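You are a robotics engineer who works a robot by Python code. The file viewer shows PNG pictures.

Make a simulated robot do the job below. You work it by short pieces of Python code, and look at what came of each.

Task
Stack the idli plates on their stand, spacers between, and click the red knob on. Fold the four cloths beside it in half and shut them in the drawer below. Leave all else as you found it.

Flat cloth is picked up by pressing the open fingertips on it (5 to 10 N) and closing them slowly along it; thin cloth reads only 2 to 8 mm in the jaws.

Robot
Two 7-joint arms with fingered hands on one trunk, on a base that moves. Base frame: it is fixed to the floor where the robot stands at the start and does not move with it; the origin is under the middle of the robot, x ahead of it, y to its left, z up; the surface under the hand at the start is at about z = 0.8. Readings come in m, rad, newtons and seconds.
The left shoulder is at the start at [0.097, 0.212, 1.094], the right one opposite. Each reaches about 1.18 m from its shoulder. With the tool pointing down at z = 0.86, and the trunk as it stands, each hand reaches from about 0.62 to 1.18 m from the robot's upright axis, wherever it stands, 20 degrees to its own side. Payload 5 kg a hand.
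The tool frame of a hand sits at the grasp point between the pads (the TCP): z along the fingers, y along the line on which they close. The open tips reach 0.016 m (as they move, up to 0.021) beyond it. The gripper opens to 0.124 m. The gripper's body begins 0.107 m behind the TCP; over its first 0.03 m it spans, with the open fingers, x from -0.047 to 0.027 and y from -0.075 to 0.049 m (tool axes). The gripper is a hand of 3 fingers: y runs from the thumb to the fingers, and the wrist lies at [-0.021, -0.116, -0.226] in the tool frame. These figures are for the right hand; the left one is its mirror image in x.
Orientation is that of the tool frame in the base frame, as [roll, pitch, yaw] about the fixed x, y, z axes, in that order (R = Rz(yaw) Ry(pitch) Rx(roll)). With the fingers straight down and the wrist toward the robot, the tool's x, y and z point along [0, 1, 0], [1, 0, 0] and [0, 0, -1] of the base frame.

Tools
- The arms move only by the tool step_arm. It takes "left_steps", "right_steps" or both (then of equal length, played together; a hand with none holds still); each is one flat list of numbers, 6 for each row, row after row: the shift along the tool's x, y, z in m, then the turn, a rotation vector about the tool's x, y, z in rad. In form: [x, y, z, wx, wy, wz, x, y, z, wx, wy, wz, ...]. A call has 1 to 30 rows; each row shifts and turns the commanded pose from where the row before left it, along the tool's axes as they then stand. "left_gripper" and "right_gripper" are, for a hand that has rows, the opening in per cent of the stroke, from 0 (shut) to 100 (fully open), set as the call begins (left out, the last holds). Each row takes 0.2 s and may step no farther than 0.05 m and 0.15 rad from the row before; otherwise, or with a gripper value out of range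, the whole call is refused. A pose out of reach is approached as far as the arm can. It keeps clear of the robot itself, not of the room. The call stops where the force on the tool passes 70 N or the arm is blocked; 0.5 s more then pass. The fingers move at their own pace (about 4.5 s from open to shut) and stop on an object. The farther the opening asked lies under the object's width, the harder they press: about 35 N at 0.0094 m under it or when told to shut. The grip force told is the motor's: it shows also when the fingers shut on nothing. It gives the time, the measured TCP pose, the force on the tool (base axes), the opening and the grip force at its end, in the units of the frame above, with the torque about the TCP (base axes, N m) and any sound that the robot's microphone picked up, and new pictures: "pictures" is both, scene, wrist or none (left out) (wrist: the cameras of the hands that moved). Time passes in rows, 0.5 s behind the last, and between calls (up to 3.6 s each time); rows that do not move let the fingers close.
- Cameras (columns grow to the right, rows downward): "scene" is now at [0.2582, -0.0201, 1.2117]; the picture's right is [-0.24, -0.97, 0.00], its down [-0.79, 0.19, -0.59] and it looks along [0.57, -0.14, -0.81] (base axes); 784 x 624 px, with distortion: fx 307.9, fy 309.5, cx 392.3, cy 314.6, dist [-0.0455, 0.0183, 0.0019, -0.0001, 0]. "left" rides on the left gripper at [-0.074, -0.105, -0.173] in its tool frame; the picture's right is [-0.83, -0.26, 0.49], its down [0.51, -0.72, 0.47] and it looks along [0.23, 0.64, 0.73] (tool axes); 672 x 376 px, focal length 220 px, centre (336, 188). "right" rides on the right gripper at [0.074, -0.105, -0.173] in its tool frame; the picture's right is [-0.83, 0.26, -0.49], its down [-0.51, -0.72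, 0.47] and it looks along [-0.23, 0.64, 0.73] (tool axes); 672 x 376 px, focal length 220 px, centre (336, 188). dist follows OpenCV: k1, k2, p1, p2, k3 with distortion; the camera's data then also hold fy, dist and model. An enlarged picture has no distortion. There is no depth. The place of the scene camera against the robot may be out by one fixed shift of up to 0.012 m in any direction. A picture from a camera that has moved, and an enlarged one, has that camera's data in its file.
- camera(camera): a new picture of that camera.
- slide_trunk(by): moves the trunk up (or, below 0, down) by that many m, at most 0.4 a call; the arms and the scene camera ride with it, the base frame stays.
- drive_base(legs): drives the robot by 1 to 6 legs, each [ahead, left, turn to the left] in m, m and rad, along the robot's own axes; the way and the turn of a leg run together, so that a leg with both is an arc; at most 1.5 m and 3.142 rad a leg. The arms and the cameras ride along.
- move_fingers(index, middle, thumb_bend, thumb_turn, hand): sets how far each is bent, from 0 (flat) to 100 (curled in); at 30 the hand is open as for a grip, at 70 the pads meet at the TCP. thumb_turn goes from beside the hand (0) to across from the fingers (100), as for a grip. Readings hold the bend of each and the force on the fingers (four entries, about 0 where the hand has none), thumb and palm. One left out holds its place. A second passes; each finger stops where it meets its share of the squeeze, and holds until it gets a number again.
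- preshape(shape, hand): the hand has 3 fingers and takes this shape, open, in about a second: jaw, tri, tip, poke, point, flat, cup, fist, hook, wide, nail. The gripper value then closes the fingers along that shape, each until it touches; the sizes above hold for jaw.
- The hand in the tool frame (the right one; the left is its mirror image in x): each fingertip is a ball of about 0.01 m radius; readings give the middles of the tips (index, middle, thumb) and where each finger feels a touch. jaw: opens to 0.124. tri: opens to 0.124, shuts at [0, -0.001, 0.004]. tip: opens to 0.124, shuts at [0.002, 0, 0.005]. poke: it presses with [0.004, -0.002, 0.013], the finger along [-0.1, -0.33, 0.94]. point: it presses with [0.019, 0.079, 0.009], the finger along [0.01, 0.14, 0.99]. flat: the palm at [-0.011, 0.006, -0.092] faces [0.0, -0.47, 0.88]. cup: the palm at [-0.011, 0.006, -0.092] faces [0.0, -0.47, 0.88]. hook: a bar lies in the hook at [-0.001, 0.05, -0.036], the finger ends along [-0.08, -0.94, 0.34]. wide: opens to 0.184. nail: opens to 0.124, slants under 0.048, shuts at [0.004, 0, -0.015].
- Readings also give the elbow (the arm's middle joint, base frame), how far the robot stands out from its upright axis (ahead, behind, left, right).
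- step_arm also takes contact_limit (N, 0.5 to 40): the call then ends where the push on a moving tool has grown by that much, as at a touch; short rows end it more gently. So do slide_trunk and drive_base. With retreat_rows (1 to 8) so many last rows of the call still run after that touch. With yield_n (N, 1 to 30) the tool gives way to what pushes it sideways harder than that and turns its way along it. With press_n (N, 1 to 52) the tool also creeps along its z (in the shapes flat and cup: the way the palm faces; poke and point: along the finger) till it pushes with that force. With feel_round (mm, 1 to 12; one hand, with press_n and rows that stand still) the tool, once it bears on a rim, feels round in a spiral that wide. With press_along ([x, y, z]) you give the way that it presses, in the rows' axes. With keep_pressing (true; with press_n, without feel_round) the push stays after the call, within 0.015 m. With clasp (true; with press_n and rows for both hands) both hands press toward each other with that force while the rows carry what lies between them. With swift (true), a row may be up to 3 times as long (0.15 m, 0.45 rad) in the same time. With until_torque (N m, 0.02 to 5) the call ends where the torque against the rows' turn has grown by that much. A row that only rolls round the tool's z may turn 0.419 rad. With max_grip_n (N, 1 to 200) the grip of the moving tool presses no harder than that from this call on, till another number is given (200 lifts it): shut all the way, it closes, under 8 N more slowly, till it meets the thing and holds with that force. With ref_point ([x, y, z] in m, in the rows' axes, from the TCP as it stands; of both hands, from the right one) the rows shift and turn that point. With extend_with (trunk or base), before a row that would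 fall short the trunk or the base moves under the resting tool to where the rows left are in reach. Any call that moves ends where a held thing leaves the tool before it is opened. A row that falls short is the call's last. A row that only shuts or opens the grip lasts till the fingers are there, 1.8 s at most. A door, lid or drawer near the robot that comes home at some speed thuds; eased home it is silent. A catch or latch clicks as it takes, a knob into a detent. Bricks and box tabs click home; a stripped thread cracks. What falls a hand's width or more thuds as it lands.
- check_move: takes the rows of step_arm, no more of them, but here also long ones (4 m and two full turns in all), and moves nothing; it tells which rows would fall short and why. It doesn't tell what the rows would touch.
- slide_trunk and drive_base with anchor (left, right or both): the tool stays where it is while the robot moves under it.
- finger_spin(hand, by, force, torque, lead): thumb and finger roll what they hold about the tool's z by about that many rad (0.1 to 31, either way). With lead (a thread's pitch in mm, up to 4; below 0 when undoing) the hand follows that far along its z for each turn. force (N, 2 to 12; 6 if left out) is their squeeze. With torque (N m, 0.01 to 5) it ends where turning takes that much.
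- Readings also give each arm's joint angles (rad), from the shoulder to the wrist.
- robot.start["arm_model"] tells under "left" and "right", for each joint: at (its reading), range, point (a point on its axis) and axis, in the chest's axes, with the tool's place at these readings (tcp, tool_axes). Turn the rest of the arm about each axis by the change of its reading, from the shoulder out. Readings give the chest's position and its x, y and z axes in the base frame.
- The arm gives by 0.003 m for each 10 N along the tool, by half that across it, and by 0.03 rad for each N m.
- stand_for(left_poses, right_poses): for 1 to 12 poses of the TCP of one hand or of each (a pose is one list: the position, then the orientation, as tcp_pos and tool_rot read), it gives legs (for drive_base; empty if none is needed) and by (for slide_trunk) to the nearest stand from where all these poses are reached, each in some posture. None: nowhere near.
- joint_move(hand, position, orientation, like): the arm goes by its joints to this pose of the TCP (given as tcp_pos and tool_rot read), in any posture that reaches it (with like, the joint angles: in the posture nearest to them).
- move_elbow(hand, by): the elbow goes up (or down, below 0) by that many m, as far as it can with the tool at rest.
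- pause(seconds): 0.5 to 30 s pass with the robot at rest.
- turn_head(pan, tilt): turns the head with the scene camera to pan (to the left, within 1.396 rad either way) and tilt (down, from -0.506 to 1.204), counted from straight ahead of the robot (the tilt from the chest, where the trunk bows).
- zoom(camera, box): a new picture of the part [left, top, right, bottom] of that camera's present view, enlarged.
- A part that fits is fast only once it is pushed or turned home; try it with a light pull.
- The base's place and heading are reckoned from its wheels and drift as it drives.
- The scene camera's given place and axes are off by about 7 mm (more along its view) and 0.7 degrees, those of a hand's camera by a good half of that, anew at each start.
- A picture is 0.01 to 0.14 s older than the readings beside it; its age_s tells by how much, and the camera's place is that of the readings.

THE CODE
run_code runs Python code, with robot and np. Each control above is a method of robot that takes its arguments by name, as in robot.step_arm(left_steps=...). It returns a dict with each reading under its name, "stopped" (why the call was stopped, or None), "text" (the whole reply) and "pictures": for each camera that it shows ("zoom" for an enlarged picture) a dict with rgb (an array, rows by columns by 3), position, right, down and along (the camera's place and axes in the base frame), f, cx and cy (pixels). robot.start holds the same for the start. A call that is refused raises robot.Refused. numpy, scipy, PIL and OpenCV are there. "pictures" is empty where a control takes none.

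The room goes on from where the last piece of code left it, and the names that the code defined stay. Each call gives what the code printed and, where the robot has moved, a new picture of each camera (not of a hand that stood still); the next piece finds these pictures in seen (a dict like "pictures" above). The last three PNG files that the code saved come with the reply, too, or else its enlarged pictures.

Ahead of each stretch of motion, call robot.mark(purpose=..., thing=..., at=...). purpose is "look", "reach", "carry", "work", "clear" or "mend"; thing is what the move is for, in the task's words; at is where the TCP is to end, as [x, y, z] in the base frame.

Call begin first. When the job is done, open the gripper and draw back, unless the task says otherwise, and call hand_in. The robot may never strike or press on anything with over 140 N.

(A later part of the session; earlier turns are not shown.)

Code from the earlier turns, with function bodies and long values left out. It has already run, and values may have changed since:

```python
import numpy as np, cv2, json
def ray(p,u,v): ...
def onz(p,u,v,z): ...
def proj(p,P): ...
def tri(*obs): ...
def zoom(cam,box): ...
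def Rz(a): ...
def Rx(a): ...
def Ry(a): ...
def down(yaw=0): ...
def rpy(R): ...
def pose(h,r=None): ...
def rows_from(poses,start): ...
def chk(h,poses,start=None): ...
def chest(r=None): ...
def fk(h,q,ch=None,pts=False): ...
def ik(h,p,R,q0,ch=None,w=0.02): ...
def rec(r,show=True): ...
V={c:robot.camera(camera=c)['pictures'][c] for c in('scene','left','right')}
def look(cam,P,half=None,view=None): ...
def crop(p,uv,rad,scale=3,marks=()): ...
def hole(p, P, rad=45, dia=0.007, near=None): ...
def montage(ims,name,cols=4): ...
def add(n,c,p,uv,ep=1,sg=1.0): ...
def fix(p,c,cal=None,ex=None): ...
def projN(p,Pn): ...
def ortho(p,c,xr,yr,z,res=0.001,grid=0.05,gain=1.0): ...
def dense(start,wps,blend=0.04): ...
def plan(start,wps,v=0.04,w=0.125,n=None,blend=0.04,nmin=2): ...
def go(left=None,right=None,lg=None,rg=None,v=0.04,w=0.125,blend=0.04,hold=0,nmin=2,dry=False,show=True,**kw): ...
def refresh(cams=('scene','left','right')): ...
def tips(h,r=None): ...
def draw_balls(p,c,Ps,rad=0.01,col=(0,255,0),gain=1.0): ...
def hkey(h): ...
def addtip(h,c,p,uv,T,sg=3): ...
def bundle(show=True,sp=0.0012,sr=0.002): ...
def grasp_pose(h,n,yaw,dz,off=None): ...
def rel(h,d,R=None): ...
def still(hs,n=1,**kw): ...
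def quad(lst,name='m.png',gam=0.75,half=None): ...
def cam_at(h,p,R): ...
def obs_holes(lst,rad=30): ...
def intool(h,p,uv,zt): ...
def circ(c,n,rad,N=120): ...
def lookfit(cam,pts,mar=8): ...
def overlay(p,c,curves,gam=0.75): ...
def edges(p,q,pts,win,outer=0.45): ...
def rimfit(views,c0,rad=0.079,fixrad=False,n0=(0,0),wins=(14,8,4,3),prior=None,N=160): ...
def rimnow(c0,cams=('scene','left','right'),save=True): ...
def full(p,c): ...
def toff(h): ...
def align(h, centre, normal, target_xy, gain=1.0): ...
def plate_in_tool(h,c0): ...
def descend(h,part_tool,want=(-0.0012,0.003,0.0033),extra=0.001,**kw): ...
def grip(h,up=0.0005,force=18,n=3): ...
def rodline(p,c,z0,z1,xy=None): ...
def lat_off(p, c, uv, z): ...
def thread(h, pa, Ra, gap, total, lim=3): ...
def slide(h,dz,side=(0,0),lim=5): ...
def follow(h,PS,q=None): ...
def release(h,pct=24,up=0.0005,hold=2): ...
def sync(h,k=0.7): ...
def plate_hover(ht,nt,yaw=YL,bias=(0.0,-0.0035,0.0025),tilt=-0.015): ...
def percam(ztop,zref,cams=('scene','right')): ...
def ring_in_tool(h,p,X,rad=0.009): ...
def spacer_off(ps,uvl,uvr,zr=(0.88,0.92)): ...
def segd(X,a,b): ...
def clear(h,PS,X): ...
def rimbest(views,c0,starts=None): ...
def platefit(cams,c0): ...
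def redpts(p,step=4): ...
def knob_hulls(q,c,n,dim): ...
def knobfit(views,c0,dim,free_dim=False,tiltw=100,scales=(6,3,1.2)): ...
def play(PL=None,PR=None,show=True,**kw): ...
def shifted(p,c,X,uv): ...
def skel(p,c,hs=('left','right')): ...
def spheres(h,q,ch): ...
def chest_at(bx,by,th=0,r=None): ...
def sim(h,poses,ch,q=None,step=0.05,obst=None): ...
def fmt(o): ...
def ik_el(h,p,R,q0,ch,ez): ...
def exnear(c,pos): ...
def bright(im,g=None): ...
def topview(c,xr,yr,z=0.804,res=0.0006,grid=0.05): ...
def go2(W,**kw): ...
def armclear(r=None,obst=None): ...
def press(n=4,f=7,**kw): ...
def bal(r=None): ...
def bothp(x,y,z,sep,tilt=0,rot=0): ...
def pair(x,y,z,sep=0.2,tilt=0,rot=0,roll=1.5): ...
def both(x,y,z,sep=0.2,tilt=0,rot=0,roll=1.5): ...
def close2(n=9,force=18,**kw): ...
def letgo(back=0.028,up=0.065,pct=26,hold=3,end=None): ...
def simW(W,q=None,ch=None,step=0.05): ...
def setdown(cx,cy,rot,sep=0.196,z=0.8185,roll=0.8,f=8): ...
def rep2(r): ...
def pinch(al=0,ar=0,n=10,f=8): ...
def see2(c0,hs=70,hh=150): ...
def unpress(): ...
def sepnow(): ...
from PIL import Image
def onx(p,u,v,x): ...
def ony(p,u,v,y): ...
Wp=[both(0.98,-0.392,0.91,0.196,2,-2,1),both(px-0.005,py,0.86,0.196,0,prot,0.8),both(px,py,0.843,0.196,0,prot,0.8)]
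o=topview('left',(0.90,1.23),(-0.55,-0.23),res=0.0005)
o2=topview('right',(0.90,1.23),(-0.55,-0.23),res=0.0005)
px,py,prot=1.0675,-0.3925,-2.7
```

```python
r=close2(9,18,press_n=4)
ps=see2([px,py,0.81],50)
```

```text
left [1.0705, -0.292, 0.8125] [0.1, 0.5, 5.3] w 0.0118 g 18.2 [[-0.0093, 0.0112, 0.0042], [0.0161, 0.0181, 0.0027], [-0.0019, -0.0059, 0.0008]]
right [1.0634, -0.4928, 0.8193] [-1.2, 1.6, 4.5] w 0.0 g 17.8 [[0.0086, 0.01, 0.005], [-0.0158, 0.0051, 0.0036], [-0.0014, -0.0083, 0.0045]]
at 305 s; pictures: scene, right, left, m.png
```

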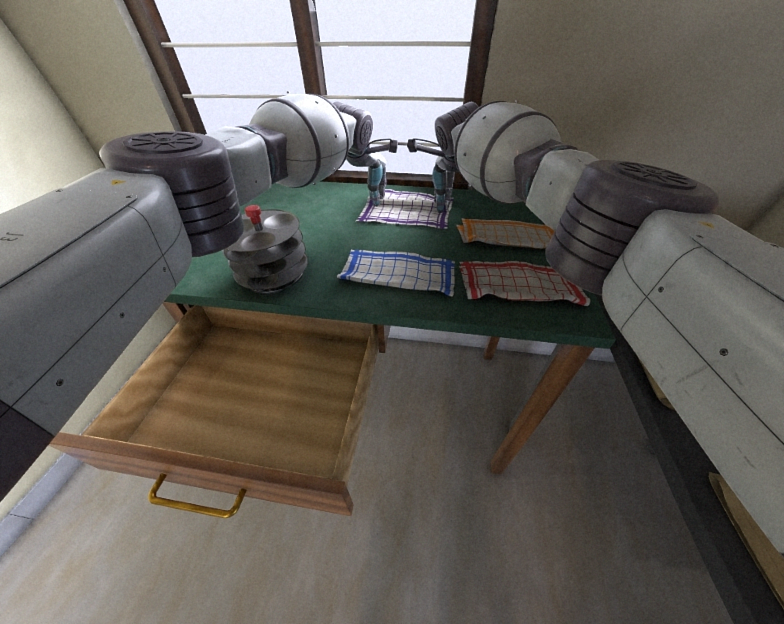

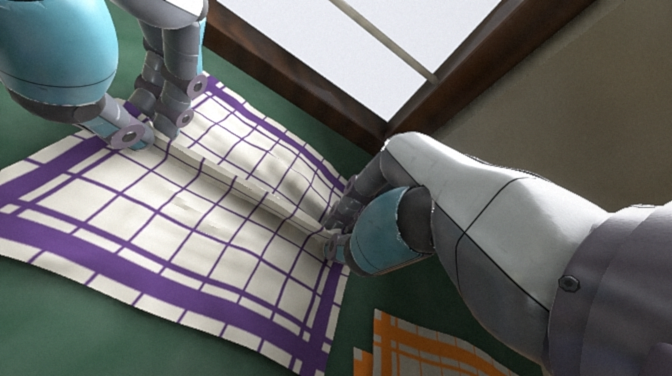

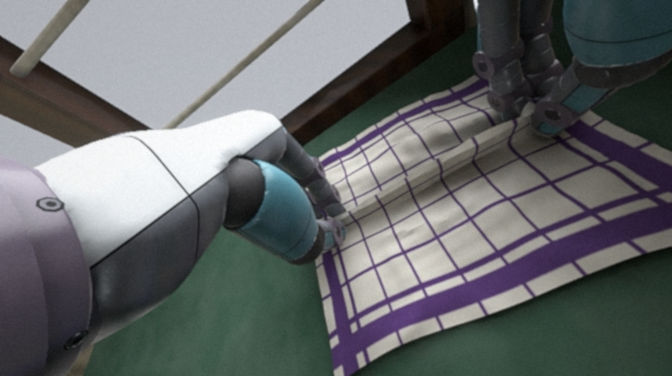

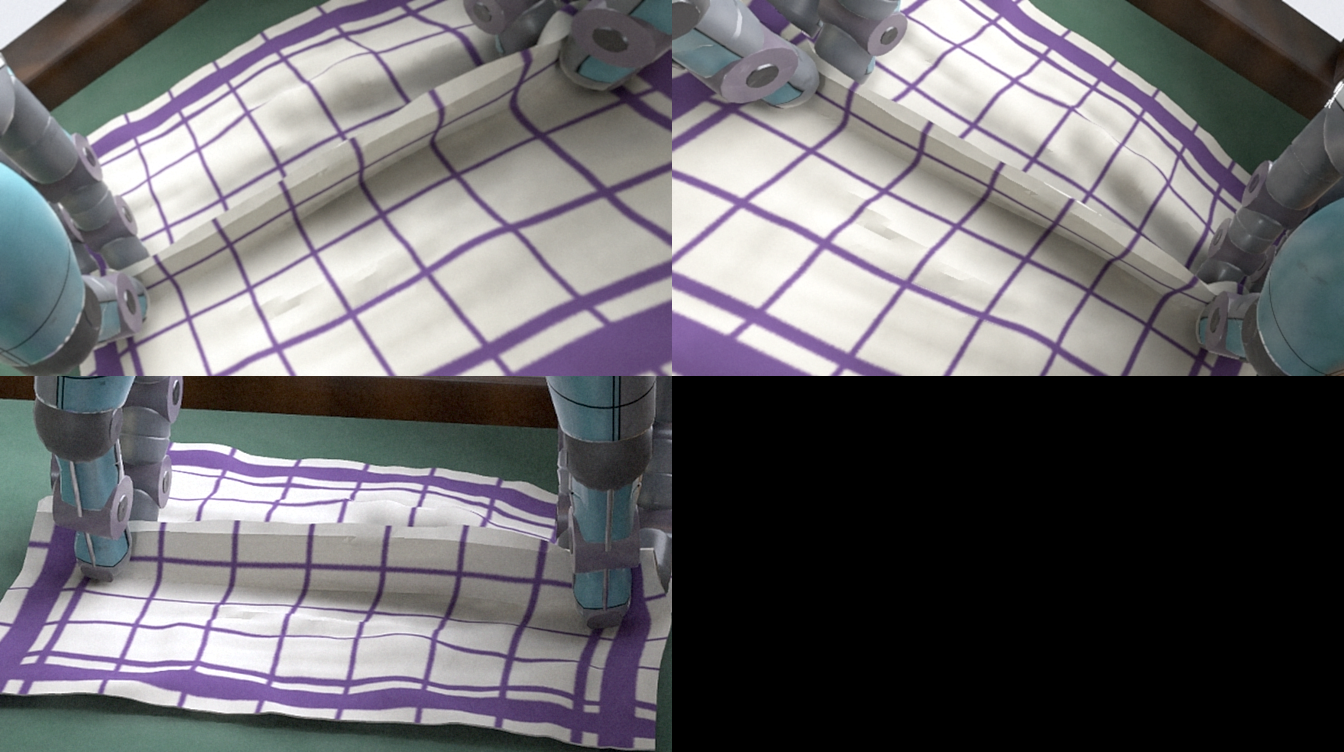

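```python
unpress(); S_=sepnow()-0.003;print(S_)
W1=[both(px-0.003,py,0.87,S_,3,prot,1.0), both(1.04,-0.395,0.945,S_,8,-1), both(0.96,-0.395,0.97,S_,10)]
simW(W1)
robot.mark(purpose='work',thing='purple cloth',at=[0.96,-0.395,0.97])
r=go2(W1,v=0.025)
ps=see2([0.96,-0.395,0.91],80,170)
```

```text
0.1920616569190368
left c0.07 e0.000 m0.66(j4) el[ 0.52 -0.14  1.11] | c0.12 e0.000 m0.64(j1) el[ 0.49 -0.08  1.15] | c0.14 e0.000 m0.57(j1) el[ 0.45 -0.    1.17]
right c0.29 e0.000 m0.52(j2) el[ 0.53 -0.7   1.08] | c0.30 e0.000 m0.65(j2) el[ 0.52 -0.76  1.11] | c0.29 e0.000 m0.66(j5) el[ 0.5  -0.84  1.12]
t 307.6 stopped: None
left [0.9589, -0.2962, 0.9681] [2.975, 0.024, 1.567] F [0.4, -0.4, 0.4] M [0.01, 0.11, -0.01] w 0.0118 g 18.5 ff [0.0, 0.1, 0.1, 0.0, 0.0, 0.0]
right [0.9616, -0.4949, 0.9686] [2.97, -0.024, 1.575] F [0.4, 0.9, -0.2] M [-0.06, 0.05, -0.04] w 0.0 g 17.9 ff [0.0, 0.0, 0.0, 0.0, 0.1, 0.0]
{"left joints allow a turn about the tool's z of": [1.745, -1.745], "right joints allow a turn about the tool's z of": [1.571, -0.524], 'robot x, y, heading': [-0.044, -0.466, -0.003], 'chest position': [0.0371, -0.4664, 1.1039]}
  left rows 11 err [ 0.0009 -0.0002 -0.0009] [0.0018 0.008  0.0006] q [2.426, 0.623, -1.777, 1.368, 1.161, -0.955, 0.937] elbow [0.4531, -0.0039, 1.1781]
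  right rows 11 err [ 0.0006 -0.0009 -0.0024] [-0.0018  0.003  -0.0003] q [2.265, 0.419, -1.51, 1.302, -2.183, 1.154, -2.138] elbow [0.504, -0.8402, 1.1249]
at 308 s; pictures: scene, right, left, m.png
```

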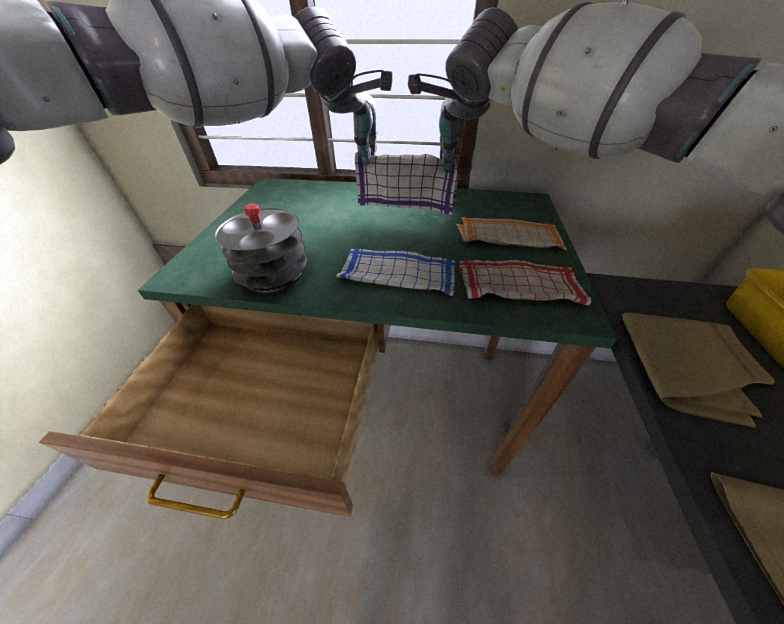

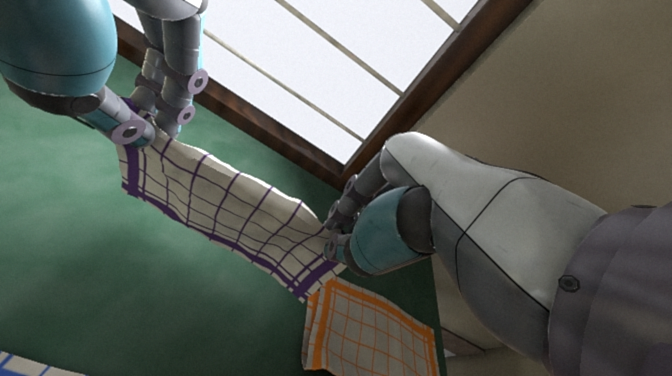

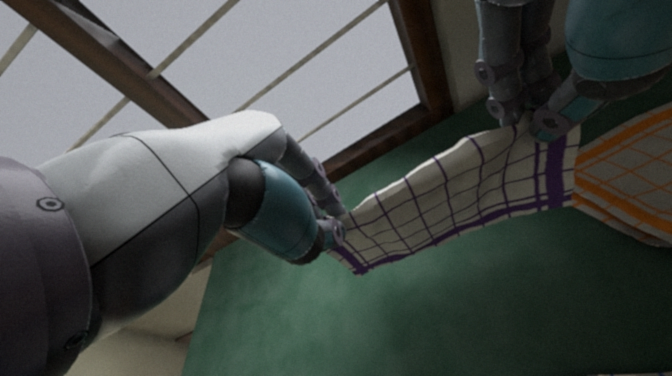

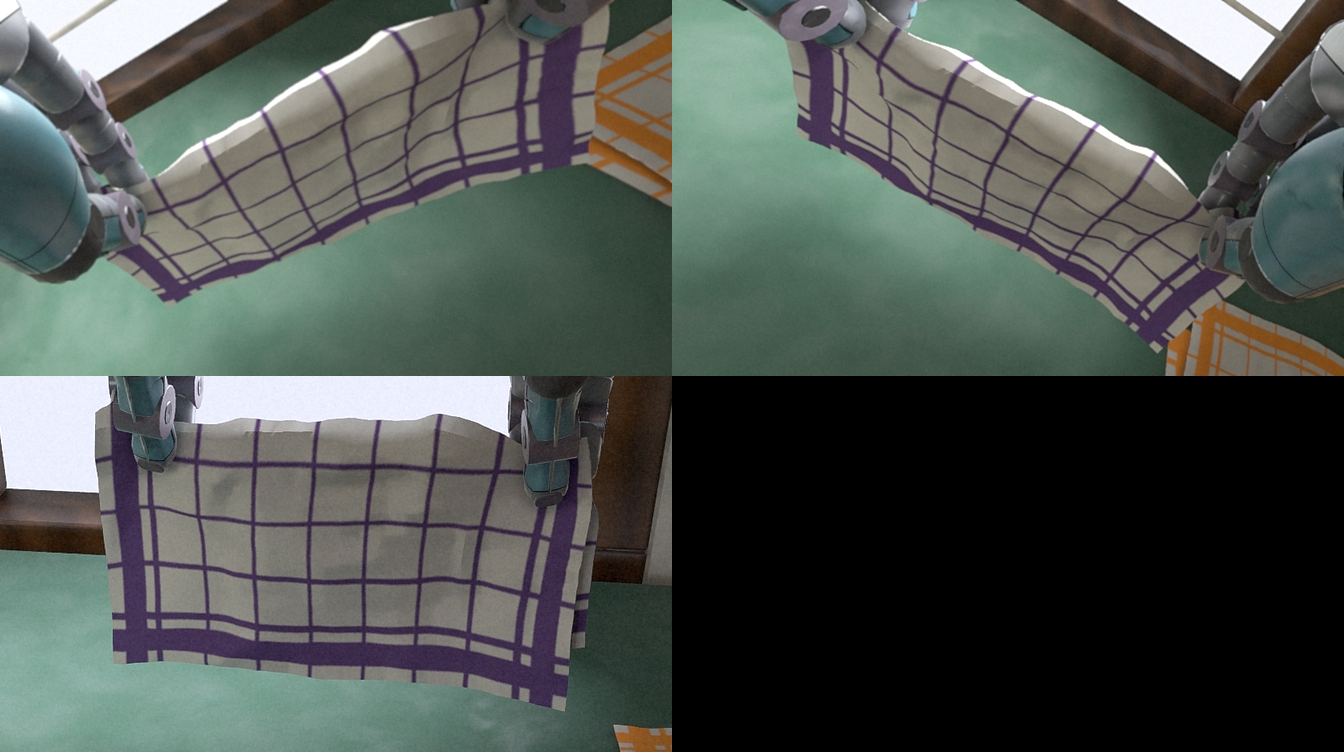

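```python
robot.mark(purpose='carry',thing='purple cloth',at=[0.47,-0.158,0.694])
r=rec(robot.drive_base(legs=[[-0.08,0,0]]))
cmd={h:pose(h) for h in('left','right')}
refresh()
o=topview('scene',(0.26,0.72),(-0.42,0.12),z=0.77,res=0.0007)
o2=topview('scene',(0.26,0.72),(-0.42,0.12),z=0.663,res=0.0007)
Image.fromarray(np.hstack([o,o2])).save('tv.png')
```

```text
t 309.9 stopped: None
left [0.879, -0.2979, 0.967] [2.974, 0.022, 1.565] F [-0.1, -0.7, -0.5] M [0.01, -0.02, 0.02] w 0.0118 g 18.1 ff [0.1, 0.0, 0.0, 0.0, 0.0, 0.0]
right [0.8821, -0.4969, 0.9676] [2.969, -0.026, 1.574] F [0.3, 1.0, 0.0] M [-0.07, 0.07, -0.04] w 0.0 g 18.4 ff [0.0, 0.0, 0.0, 0.1, 0.0, 0.0]
{'robot x, y, heading': [-0.1254, -0.4689, -0.004], 'chest position': [-0.0428, -0.4667, 1.1036]}
at 310 s; pictures: scene, right, left, tv.png
```

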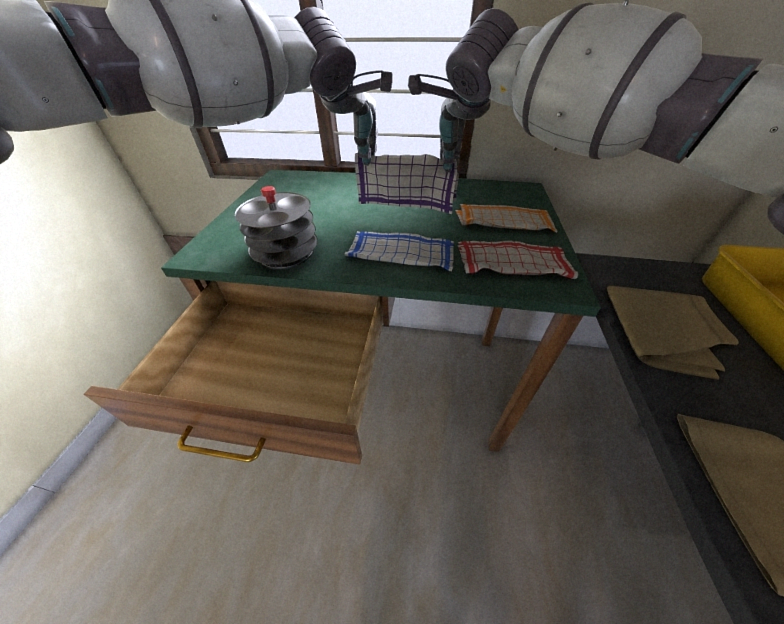

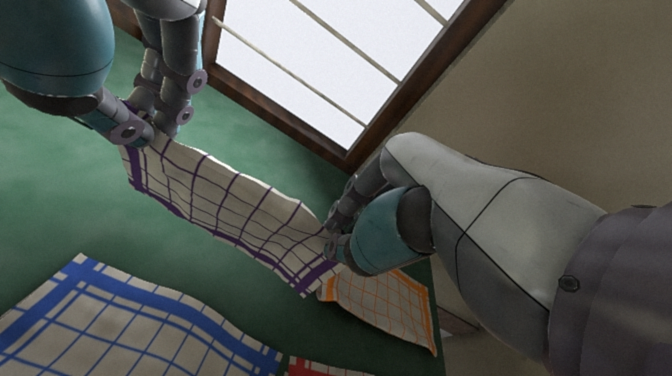

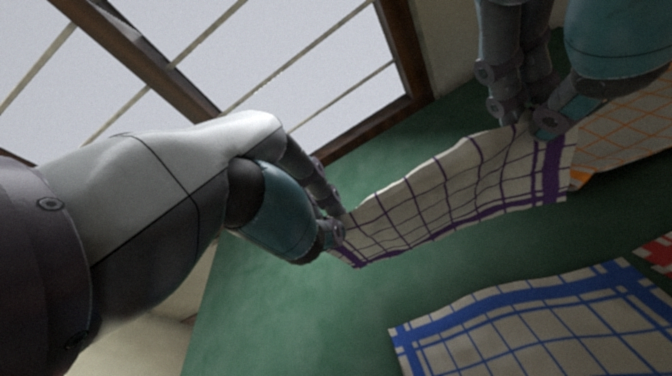

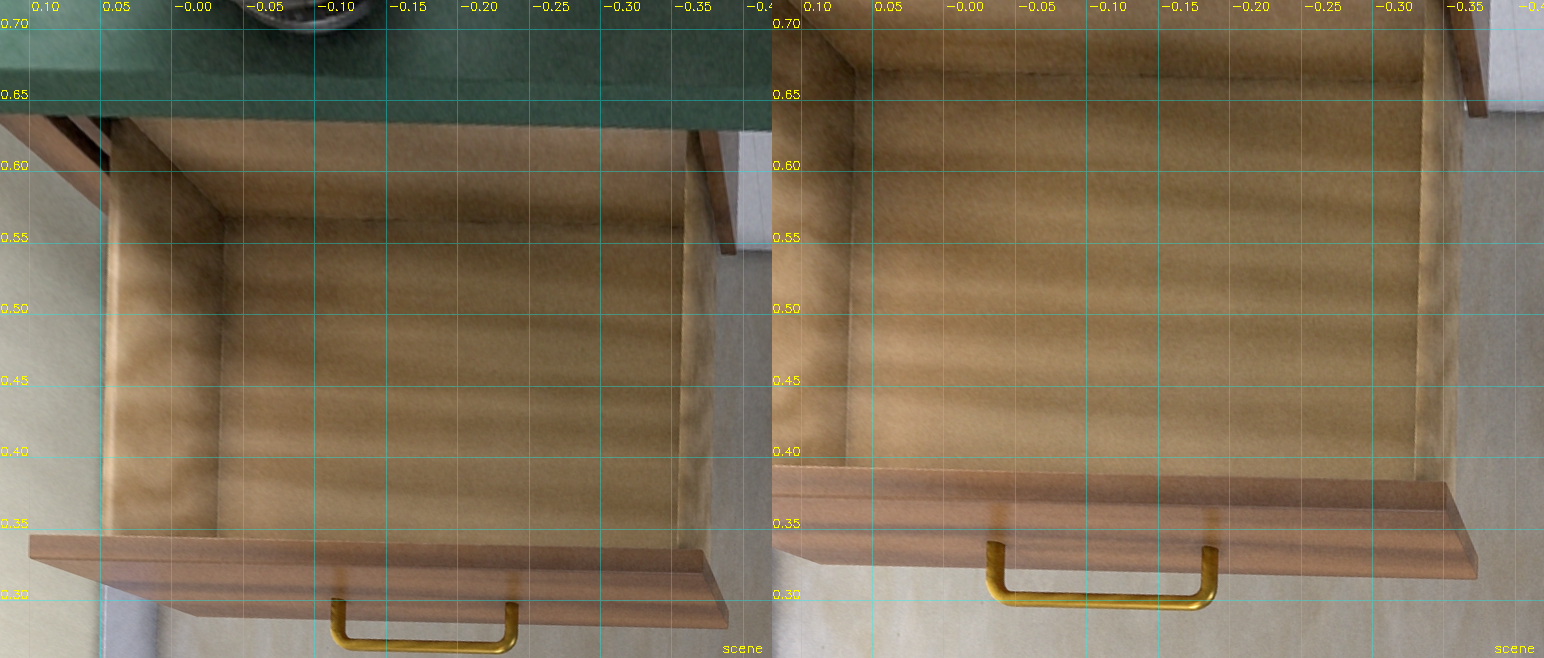

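```python
DY,DR=-0.16,-1.3
def Wcarry(S,zf,x0=0.587): return [both(0.565,-0.375,0.96,S,10),both(0.545,-0.19,0.925,S,14,DR),both(0.565,DY,0.87,S,22,DR),both(x0,DY,zf+0.147,S,28,DR)]
def Wlay(S,zf,x0=0.587,x1=0.47): return [both(x0-0.048,DY,zf+0.092,S,28,DR),both(x0-0.082,DY,zf+0.064,S,23,DR),both(x1,DY,zf+0.031,S,16,DR)]
Wc=Wcarry(S_,0.661);Wl=Wlay(S_,0.661)
q=simW(Wc,step=0.03);simW(Wl,q)
go2(Wc+Wl,dry=True,v=0.045)
```

```text
left c0.10 e0.000 m0.21(j4) el[0.22 0.15 1.17] | c0.07 e0.000 m0.23(j4) el[0.04 0.22 1.1 ] | c0.05 e0.000 m0.27(j4) el[0.01 0.22 1.09] | c0.03 e0.000 m0.32(j4) el[0.04 0.22 1.08]
right c0.27 e0.000 m0.31(j4) el[ 0.37 -0.94  1.13] | c0.14 e0.000 m0.27(j6) el[ 0.45 -0.75  1.12] | c0.09 e0.000 m0.26(j5) el[ 0.45 -0.71  1.1 ] | c0.08 e0.000 m0.07(j5) el[ 0.45 -0.7   1.06]
left c0.09 e0.000 m0.27(j4) el[0.01 0.22 1.07] | c0.12 e0.000 m0.25(j4) el[-0.    0.22  1.07] | c0.16 e0.000 m0.23(j4) el[-0.01  0.22  1.07]
right c0.12 e0.000 m0.00(j5) el[ 0.45 -0.69  1.03] | c0.15 e0.000 m0.04(j5) el[ 0.44 -0.69  1.  ] | c0.19 e0.000 m0.11(j5) el[ 0.44 -0.69  0.98]
20 ['every row is in reach', 'left fingertips at the last pose, as now bent (base frame): [[0.481, -0.071, 0.691], [0.488, -0.046, 0.693], [0.463, -0.062, 0.689]]']
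at 311 s; pictures: scene
```

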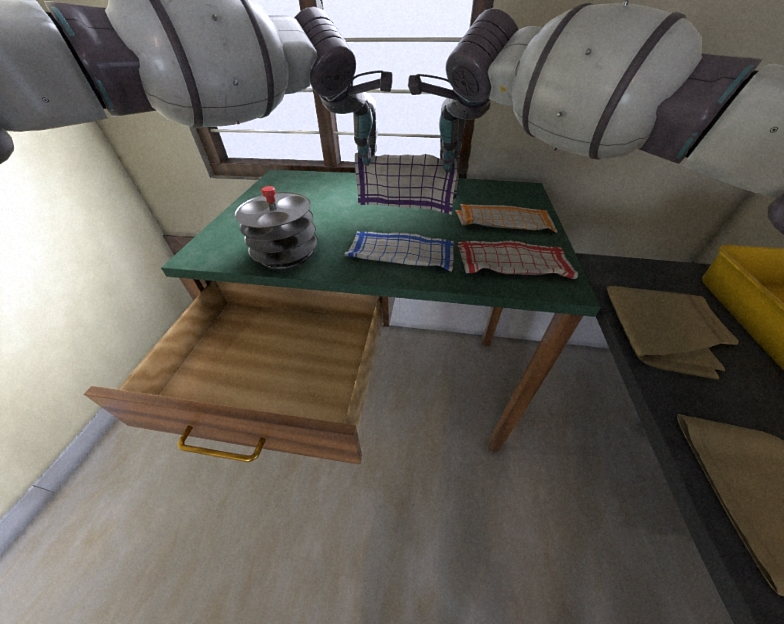

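```python
r=go2(Wc,v=0.034,blend=0.05)
print(armclear())
ps=see2([0.585,DY,0.74],110,170)
```

```text
t 315.9 stopped: None
left [0.5858, -0.0614, 0.8084] [2.653, 0.023, 1.537] F [-0.2, -2.3, 0.2] M [-0.03, 0.07, -0.03] w 0.0115 g 17.7 ff [0.1, 0.0, 0.0, 0.0, 0.0, 0.1]
right [0.584, -0.2584, 0.8099] [2.649, -0.025, 1.561] F [0.0, 2.5, 0.3] M [-0.02, 0.05, 0.0] w 0.0 g 17.3 ff [0.1, 0.0, 0.0, 0.1, 0.1, 0.0]
{"left joints allow a turn about the tool's z of": [0.349, -1.92], "right joints allow a turn about the tool's z of": [5.236, -2.094], 'robot x, y, heading': [-0.1256, -0.4689, -0.004], 'chest position': [-0.0442, -0.4668, 1.1036]}
  left rows 20 err [-0.0014 -0.0004  0.0014] [0.0001 0.0002 0.0012] q [2.236, 1.508, -1.953, 2.194, 0.152, -0.644, 1.482] elbow [0.0362, 0.22, 1.081]
  right rows 20 err [-0.0018  0.0006  0.0009] [ 0.0018 -0.0038  0.0005] q [2.208, 0.11, -1.887, 1.932, -2.754, 1.674, -1.162] elbow [0.4512, -0.6971, 1.0861]
{'left': np.float64(0.034), 'right': np.float64(0.083)}
at 316 s; pictures: scene, right, left, m.png
```

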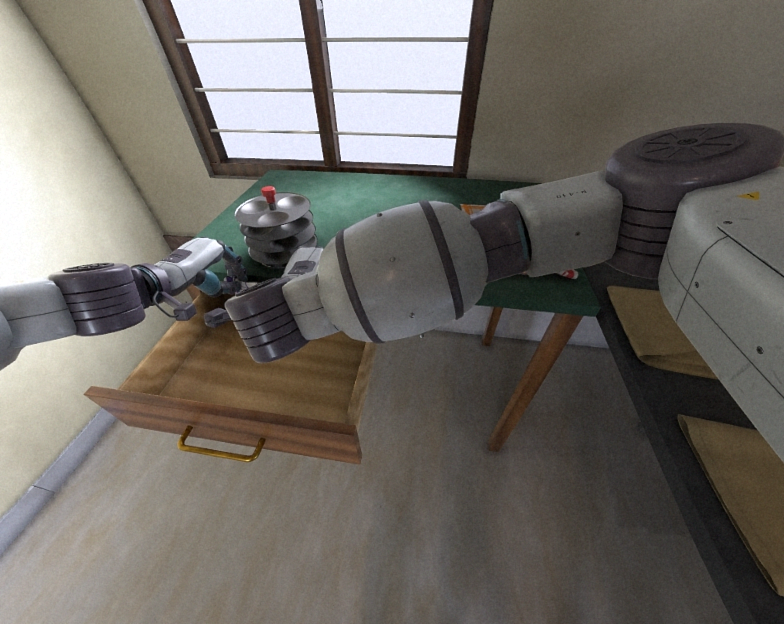

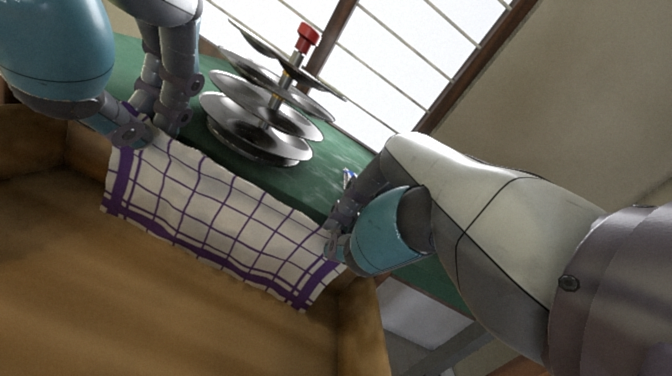

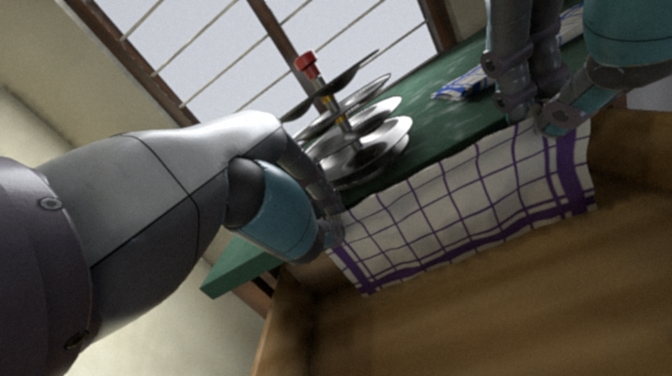

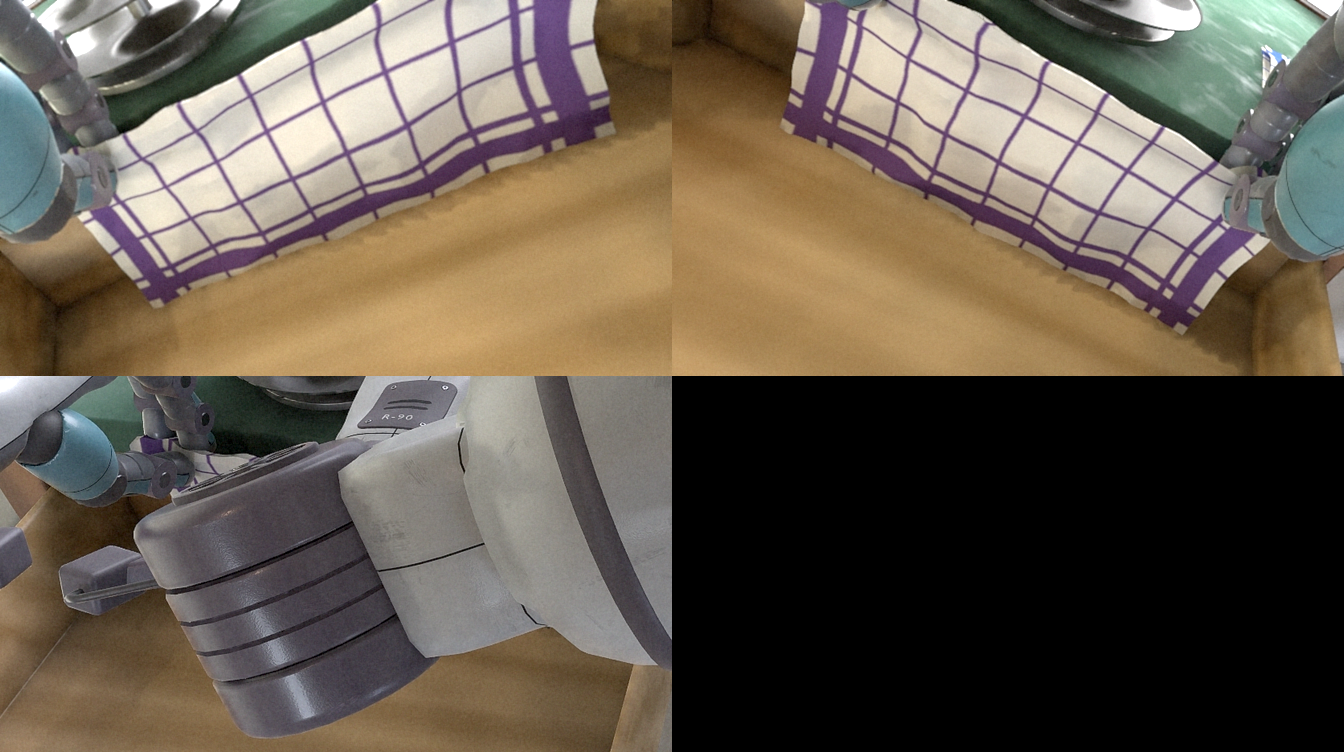

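```python
print('cloth corners',tri((ps[1],159,307),(ps[2],781-672,128)),tri((ps[1],615,133),(ps[2],1184-672,333)))
print('floor corner',tri((ps[1],58,310),(ps[2],708-672,38)))
print(tri((ps[1],58,310),(full(V['scene'],'scene'),226,304)))
```

```text
cloth corners (array([ 0.6419, -0.0219,  0.6542]), [0.0001, 0.0001]) (array([ 0.5875, -0.2859,  0.6906]), [0.0008, 0.0008])
floor corner (array([0.768 , 0.1332, 0.5743]), [0.0004, 0.0004])
(array([0.6553, 0.0512, 0.6792]), [0.0018, 0.0018])
at 316 s; pictures: none, as the robot has not moved
```

```python
S2=S_-0.004
Wl=Wlay(S2,0.661)
r=go2(Wl,v=0.018,blend=0.015)
ps=see2([0.52,DY,0.67],110,170)
```

```text
t 318.9 stopped: None
left [0.4689, -0.063, 0.6916] [2.86, 0.028, 1.544] F [0.2, -0.6, 0.2] M [0.01, 0.07, -0.01] w 0.0115 g 17.9 ff [0.0, 0.1, 0.0, 0.1, 0.0, 0.0]
right [0.468, -0.2572, 0.6934] [2.861, -0.023, 1.557] F [-0.1, 0.9, 0.2] M [-0.04, 0.02, -0.02] w 0.0 g 18.3 ff [0.0, 0.1, 0.1, 0.0, 0.0, 0.0]
{"left joints allow a turn about the tool's z of": [0.349, -1.92], "right joints allow a turn about the tool's z of": [5.061, -2.269], 'robot x, y, heading': [-0.1256, -0.4689, -0.004], 'chest position': [-0.0445, -0.4664, 1.1044]}
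  left rows 11 err [-0.0012 -0.      0.0006] [-0.0029 -0.0022  0.0032] q [2.056, 1.59, -2.018, 2.285, 0.093, -0.66, 1.499] elbow [-0.007, 0.224, 1.074]
  right rows 11 err [-0.0009 -0.0002  0.0004] [-0.0022 -0.0012  0.0016] q [2.084, 0.049, -1.976, 2.009, -2.672, 1.716, -1.012] elbow [0.447, -0.669, 1.0251]
at 319 s; pictures: scene, right, left, m.png
```

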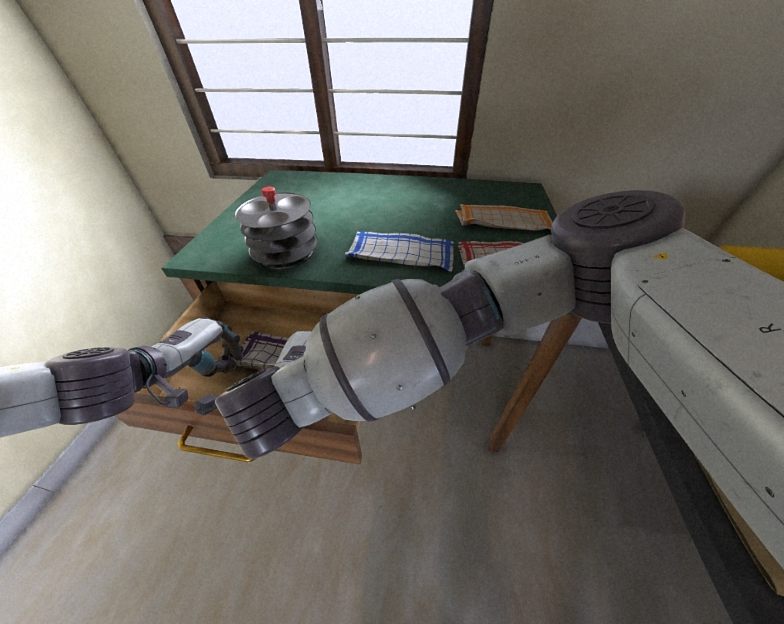

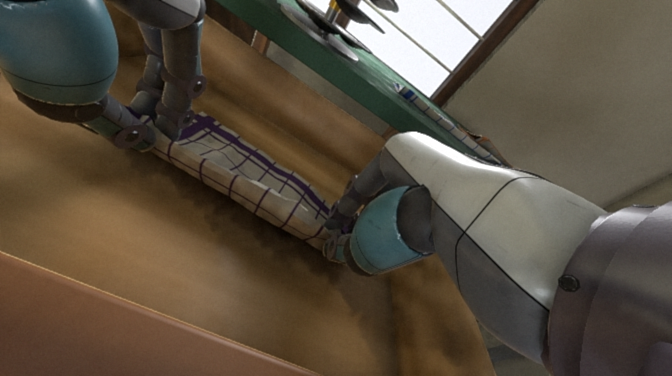

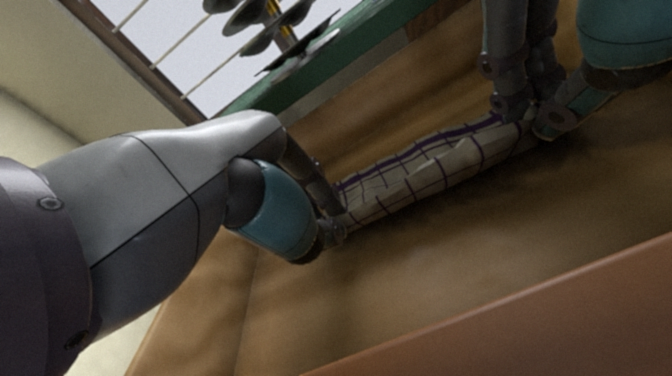

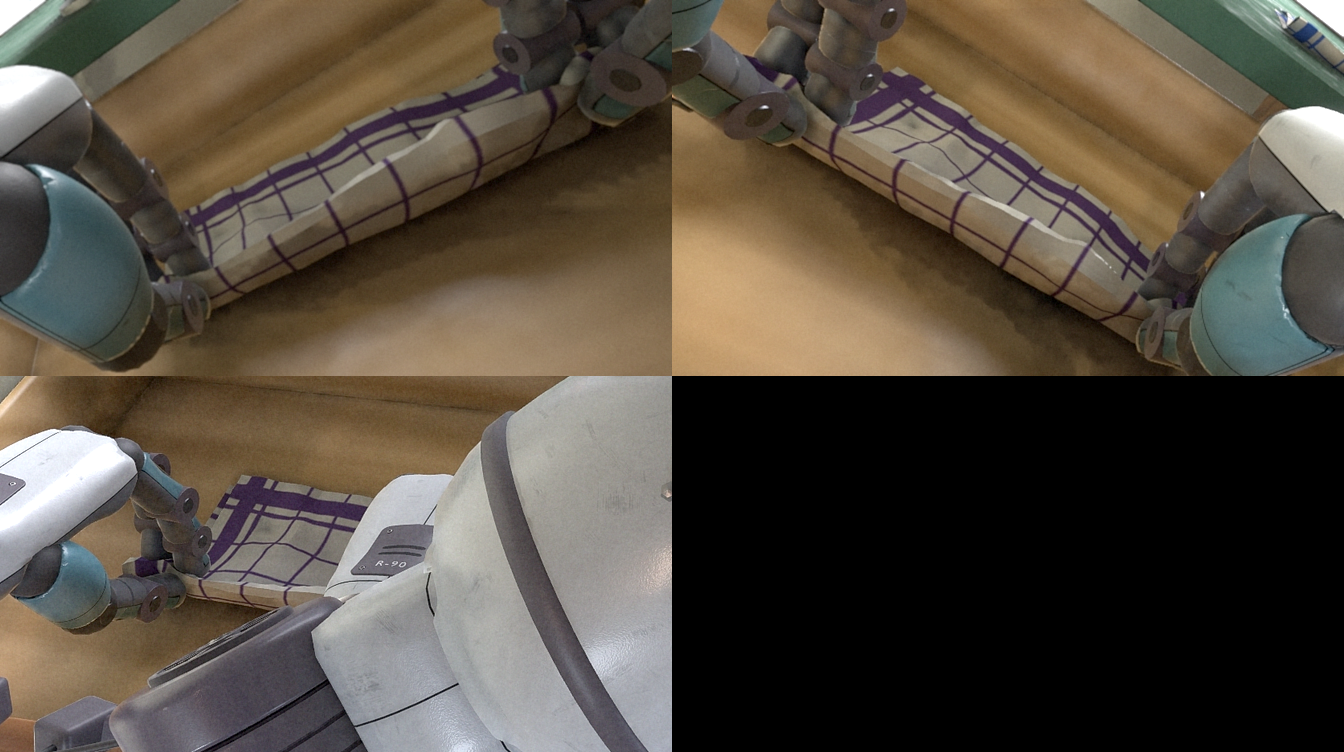

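```python
E=both(0.48,-0.175,0.81,0.19,4,DR)
robot.mark(purpose='clear',thing='purple cloth',at=[0.48,-0.175,0.81])
r=letgo(back=0.025,end=E)
refresh()
o=topview('right',(0.40,0.66),(-0.33,0.01),z=0.668,res=0.0005)
o2=topview('left',(0.40,0.66),(-0.33,0.01),z=0.668,res=0.0005)
o3=topview('scene',(0.40,0.66),(-0.33,0.01),z=0.668,res=0.0005)
montage([o,o2,o3],'tv.png',2)
```

```text
t 321.8 stopped: None
left [0.4795, -0.0776, 0.8093] [3.068, 0.03, 1.547] F [0.0, -0.1, 0.1] M [0.02, 0.01, 0.02] w 0.0316 g 0.2 ff [0.0, 0.1, 0.0, 0.0, 0.0, 0.0]
right [0.478, -0.2734, 0.8108] [3.067, -0.021, 1.551] F [-0.4, 0.2, -0.1] M [-0.04, -0.07, -0.05] w 0.0328 g 0.1 ff [0.0, 0.1, 0.0, 0.1, 0.0, 0.0]
{"left joints allow a turn about the tool's z of": [3.84, -1.92], "right joints allow a turn about the tool's z of": [4.538, -1.396], 'robot x, y, heading': [-0.1256, -0.4689, -0.004], 'chest position': [-0.0438, -0.4667, 1.1036]}
  left err [-0.0007 -0.0006  0.0003] [-0.004  -0.0037  0.0008] q [2.26, 1.583, -1.808, 2.32, 0.899, -0.927, 0.955] elbow [0.0019, 0.2241, 1.0851]
  right err [-0.0008 -0.0004 -0.0002] [-0.0052 -0.0046  0.001 ] q [2.208, 0.164, -1.728, 2.056, -2.318, 1.67, -1.204] elbow [0.45, -0.7218, 1.0908]
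at 322 s; pictures: scene, right, left, tv.png
```

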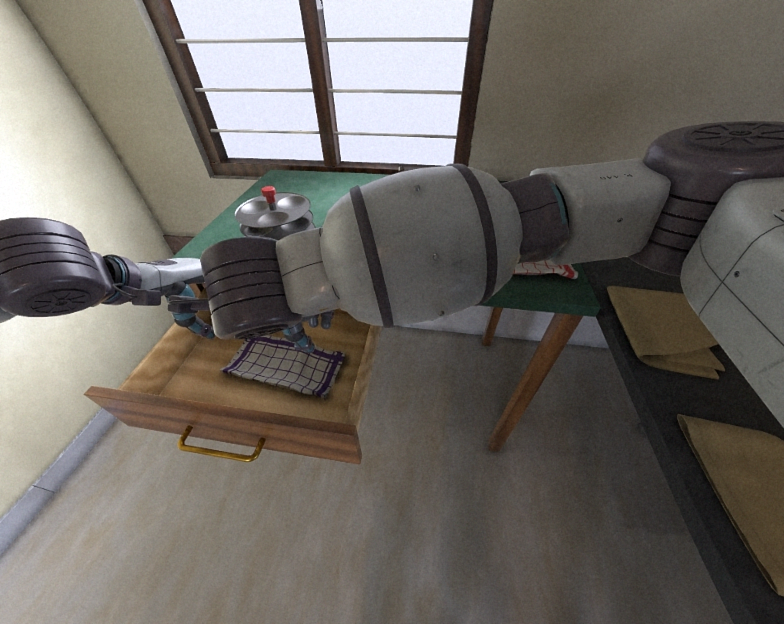

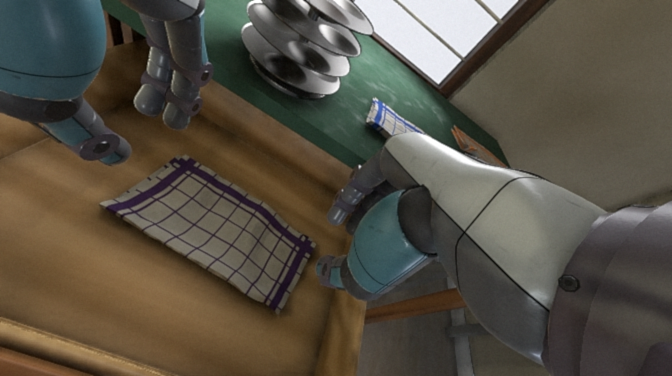

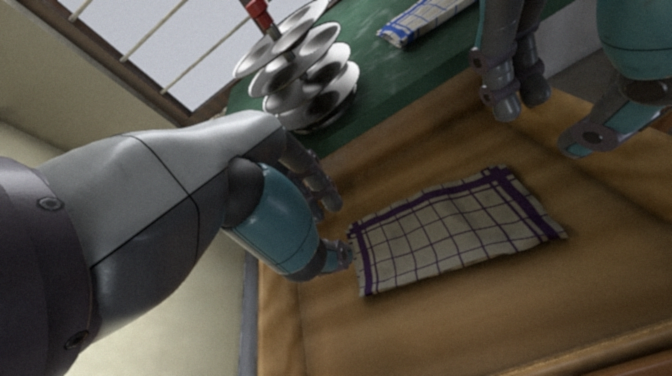

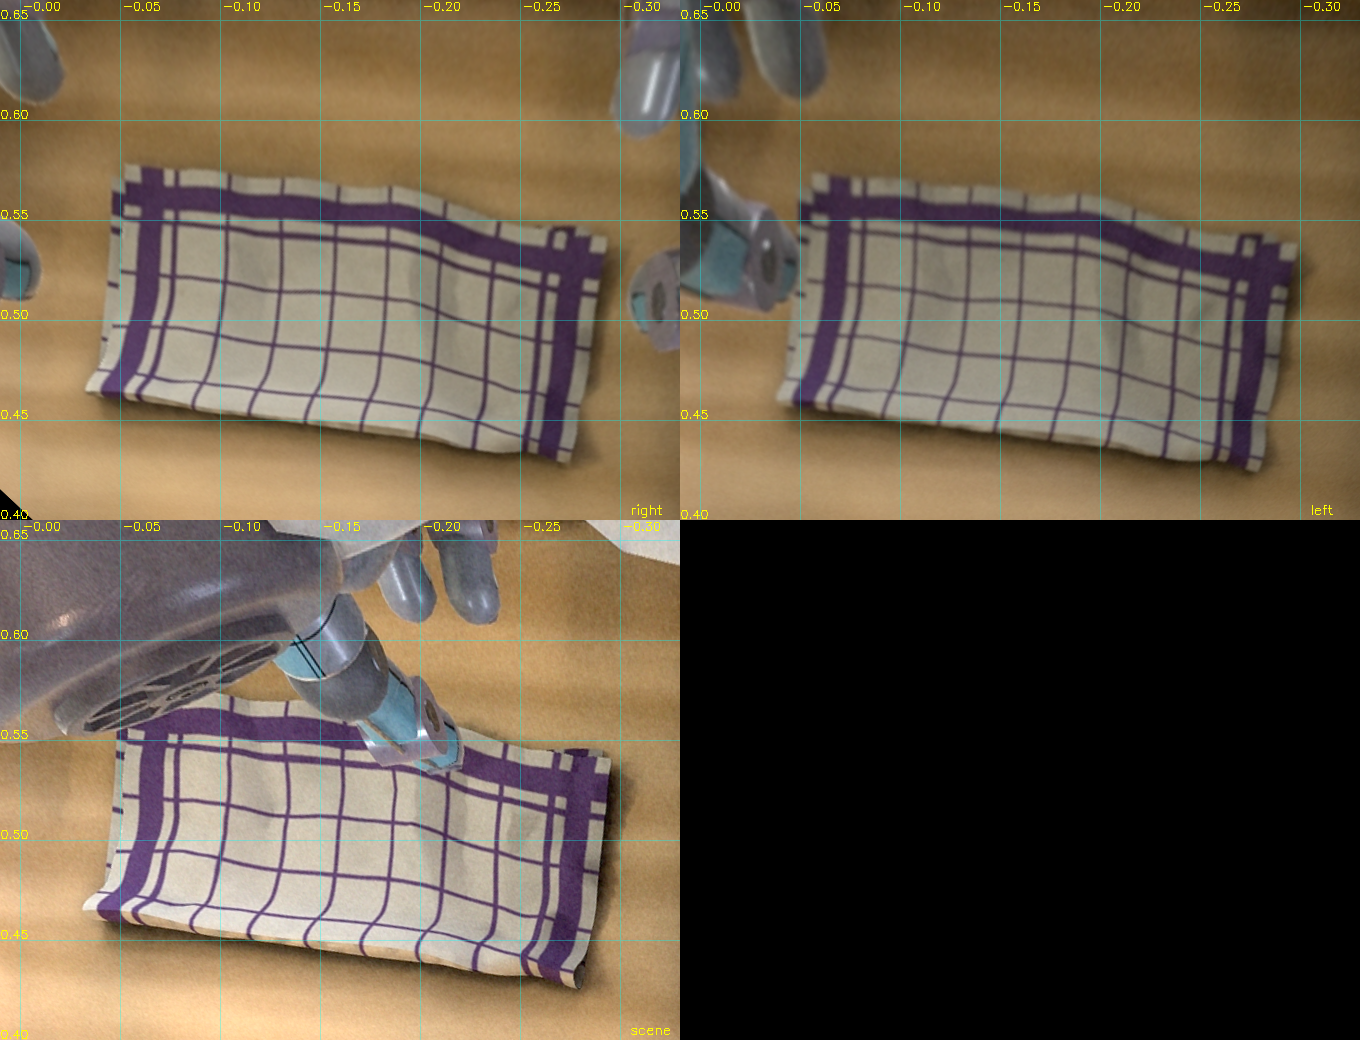

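```python
Wb=[both(0.52,-0.28,0.865,0.19,3,-2),both(0.585,-0.385,0.885,0.19,3,-4),both(0.712,-0.393,0.862,0.19,2,-4.5,1.0)]
simW(Wb,step=0.03)
robot.mark(purpose='reach',thing='blue cloth',at=[0.712,-0.393,0.817])
r=go2(Wb,v=0.035,lg=40,rg=40)
refresh()
c0=np.array([0.72,-0.393,0.81])
pl=look('left',c0,half=170);pr=look('right',c0,half=170);ps_=look('scene',c0,half=70)
montage([bright(pl['rgb']),bright(pr['rgb'])],'m.png',2)
Image.fromarray(bright(ps_['rgb'])).save('s.png')
o=topview('right',(0.64,0.88),(-0.56,-0.23),z=0.812,res=0.0005);o2=topview('left',(0.64,0.88),(-0.56,-0.23),z=0.812,res=0.0005);o3=topview('scene',(0.64,0.88),(-0.56,-0.23),z=0.812,res=0.0005)
montage([o,o2,o3],'tv.png',2)
```

```text
left c0.07 e0.000 m0.19(j4) el[0.12 0.2  1.11] | c0.07 e0.000 m0.34(j4) el[0.25 0.14 1.13] | c0.07 e0.000 m0.67(j1) el[0.32 0.08 1.12]
right c0.16 e0.000 m0.36(j4) el[ 0.42 -0.84  1.13] | c0.22 e0.000 m0.38(j4) el[ 0.37 -0.94  1.13] | c0.23 e0.000 m0.67(j5) el[ 0.39 -0.91  1.12]
t 325.0 stopped: None
left [0.7162, -0.2959, 0.862] [3.107, 0.021, 1.493] F [0.0, -0.1, 0.4] M [0.03, 0.03, 0.02] w 0.0479 g 0.1 ff [0.0, 0.1, 0.0, 0.1, 0.0, 0.0]
right [0.705, -0.4916, 0.8637] [3.107, -0.012, 1.489] F [-0.2, 0.4, 0.3] M [-0.07, 0.0, -0.05] w 0.0484 g 0.0 ff [0.0, 0.1, 0.0, 0.0, 0.0, 0.1]
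{"left joints allow a turn about the tool's z of": [3.491, -2.269], "right joints allow a turn about the tool's z of": [5.236, -0.873], 'robot x, y, heading': [-0.1256, -0.4689, -0.004], 'chest position': [-0.044, -0.4667, 1.103]}
  left rows 13 err [-0.0013 -0.0006  0.001 ] [-0.0035  0.0006  0.0013] q [2.337, 0.845, -1.773, 1.819, 1.056, -1.049, 1.084] elbow [0.3149, 0.079, 1.1319]
  right rows 13 err [-0.0005 -0.0009  0.0007] [-0.0054  0.0008 -0.0039] q [2.269, 0.569, -1.676, 1.791, -2.197, 1.33, -1.73] elbow [0.393, -0.9059, 1.117]
at 325 s; pictures: scene, right, left, m.png, s.png, tv.png
```

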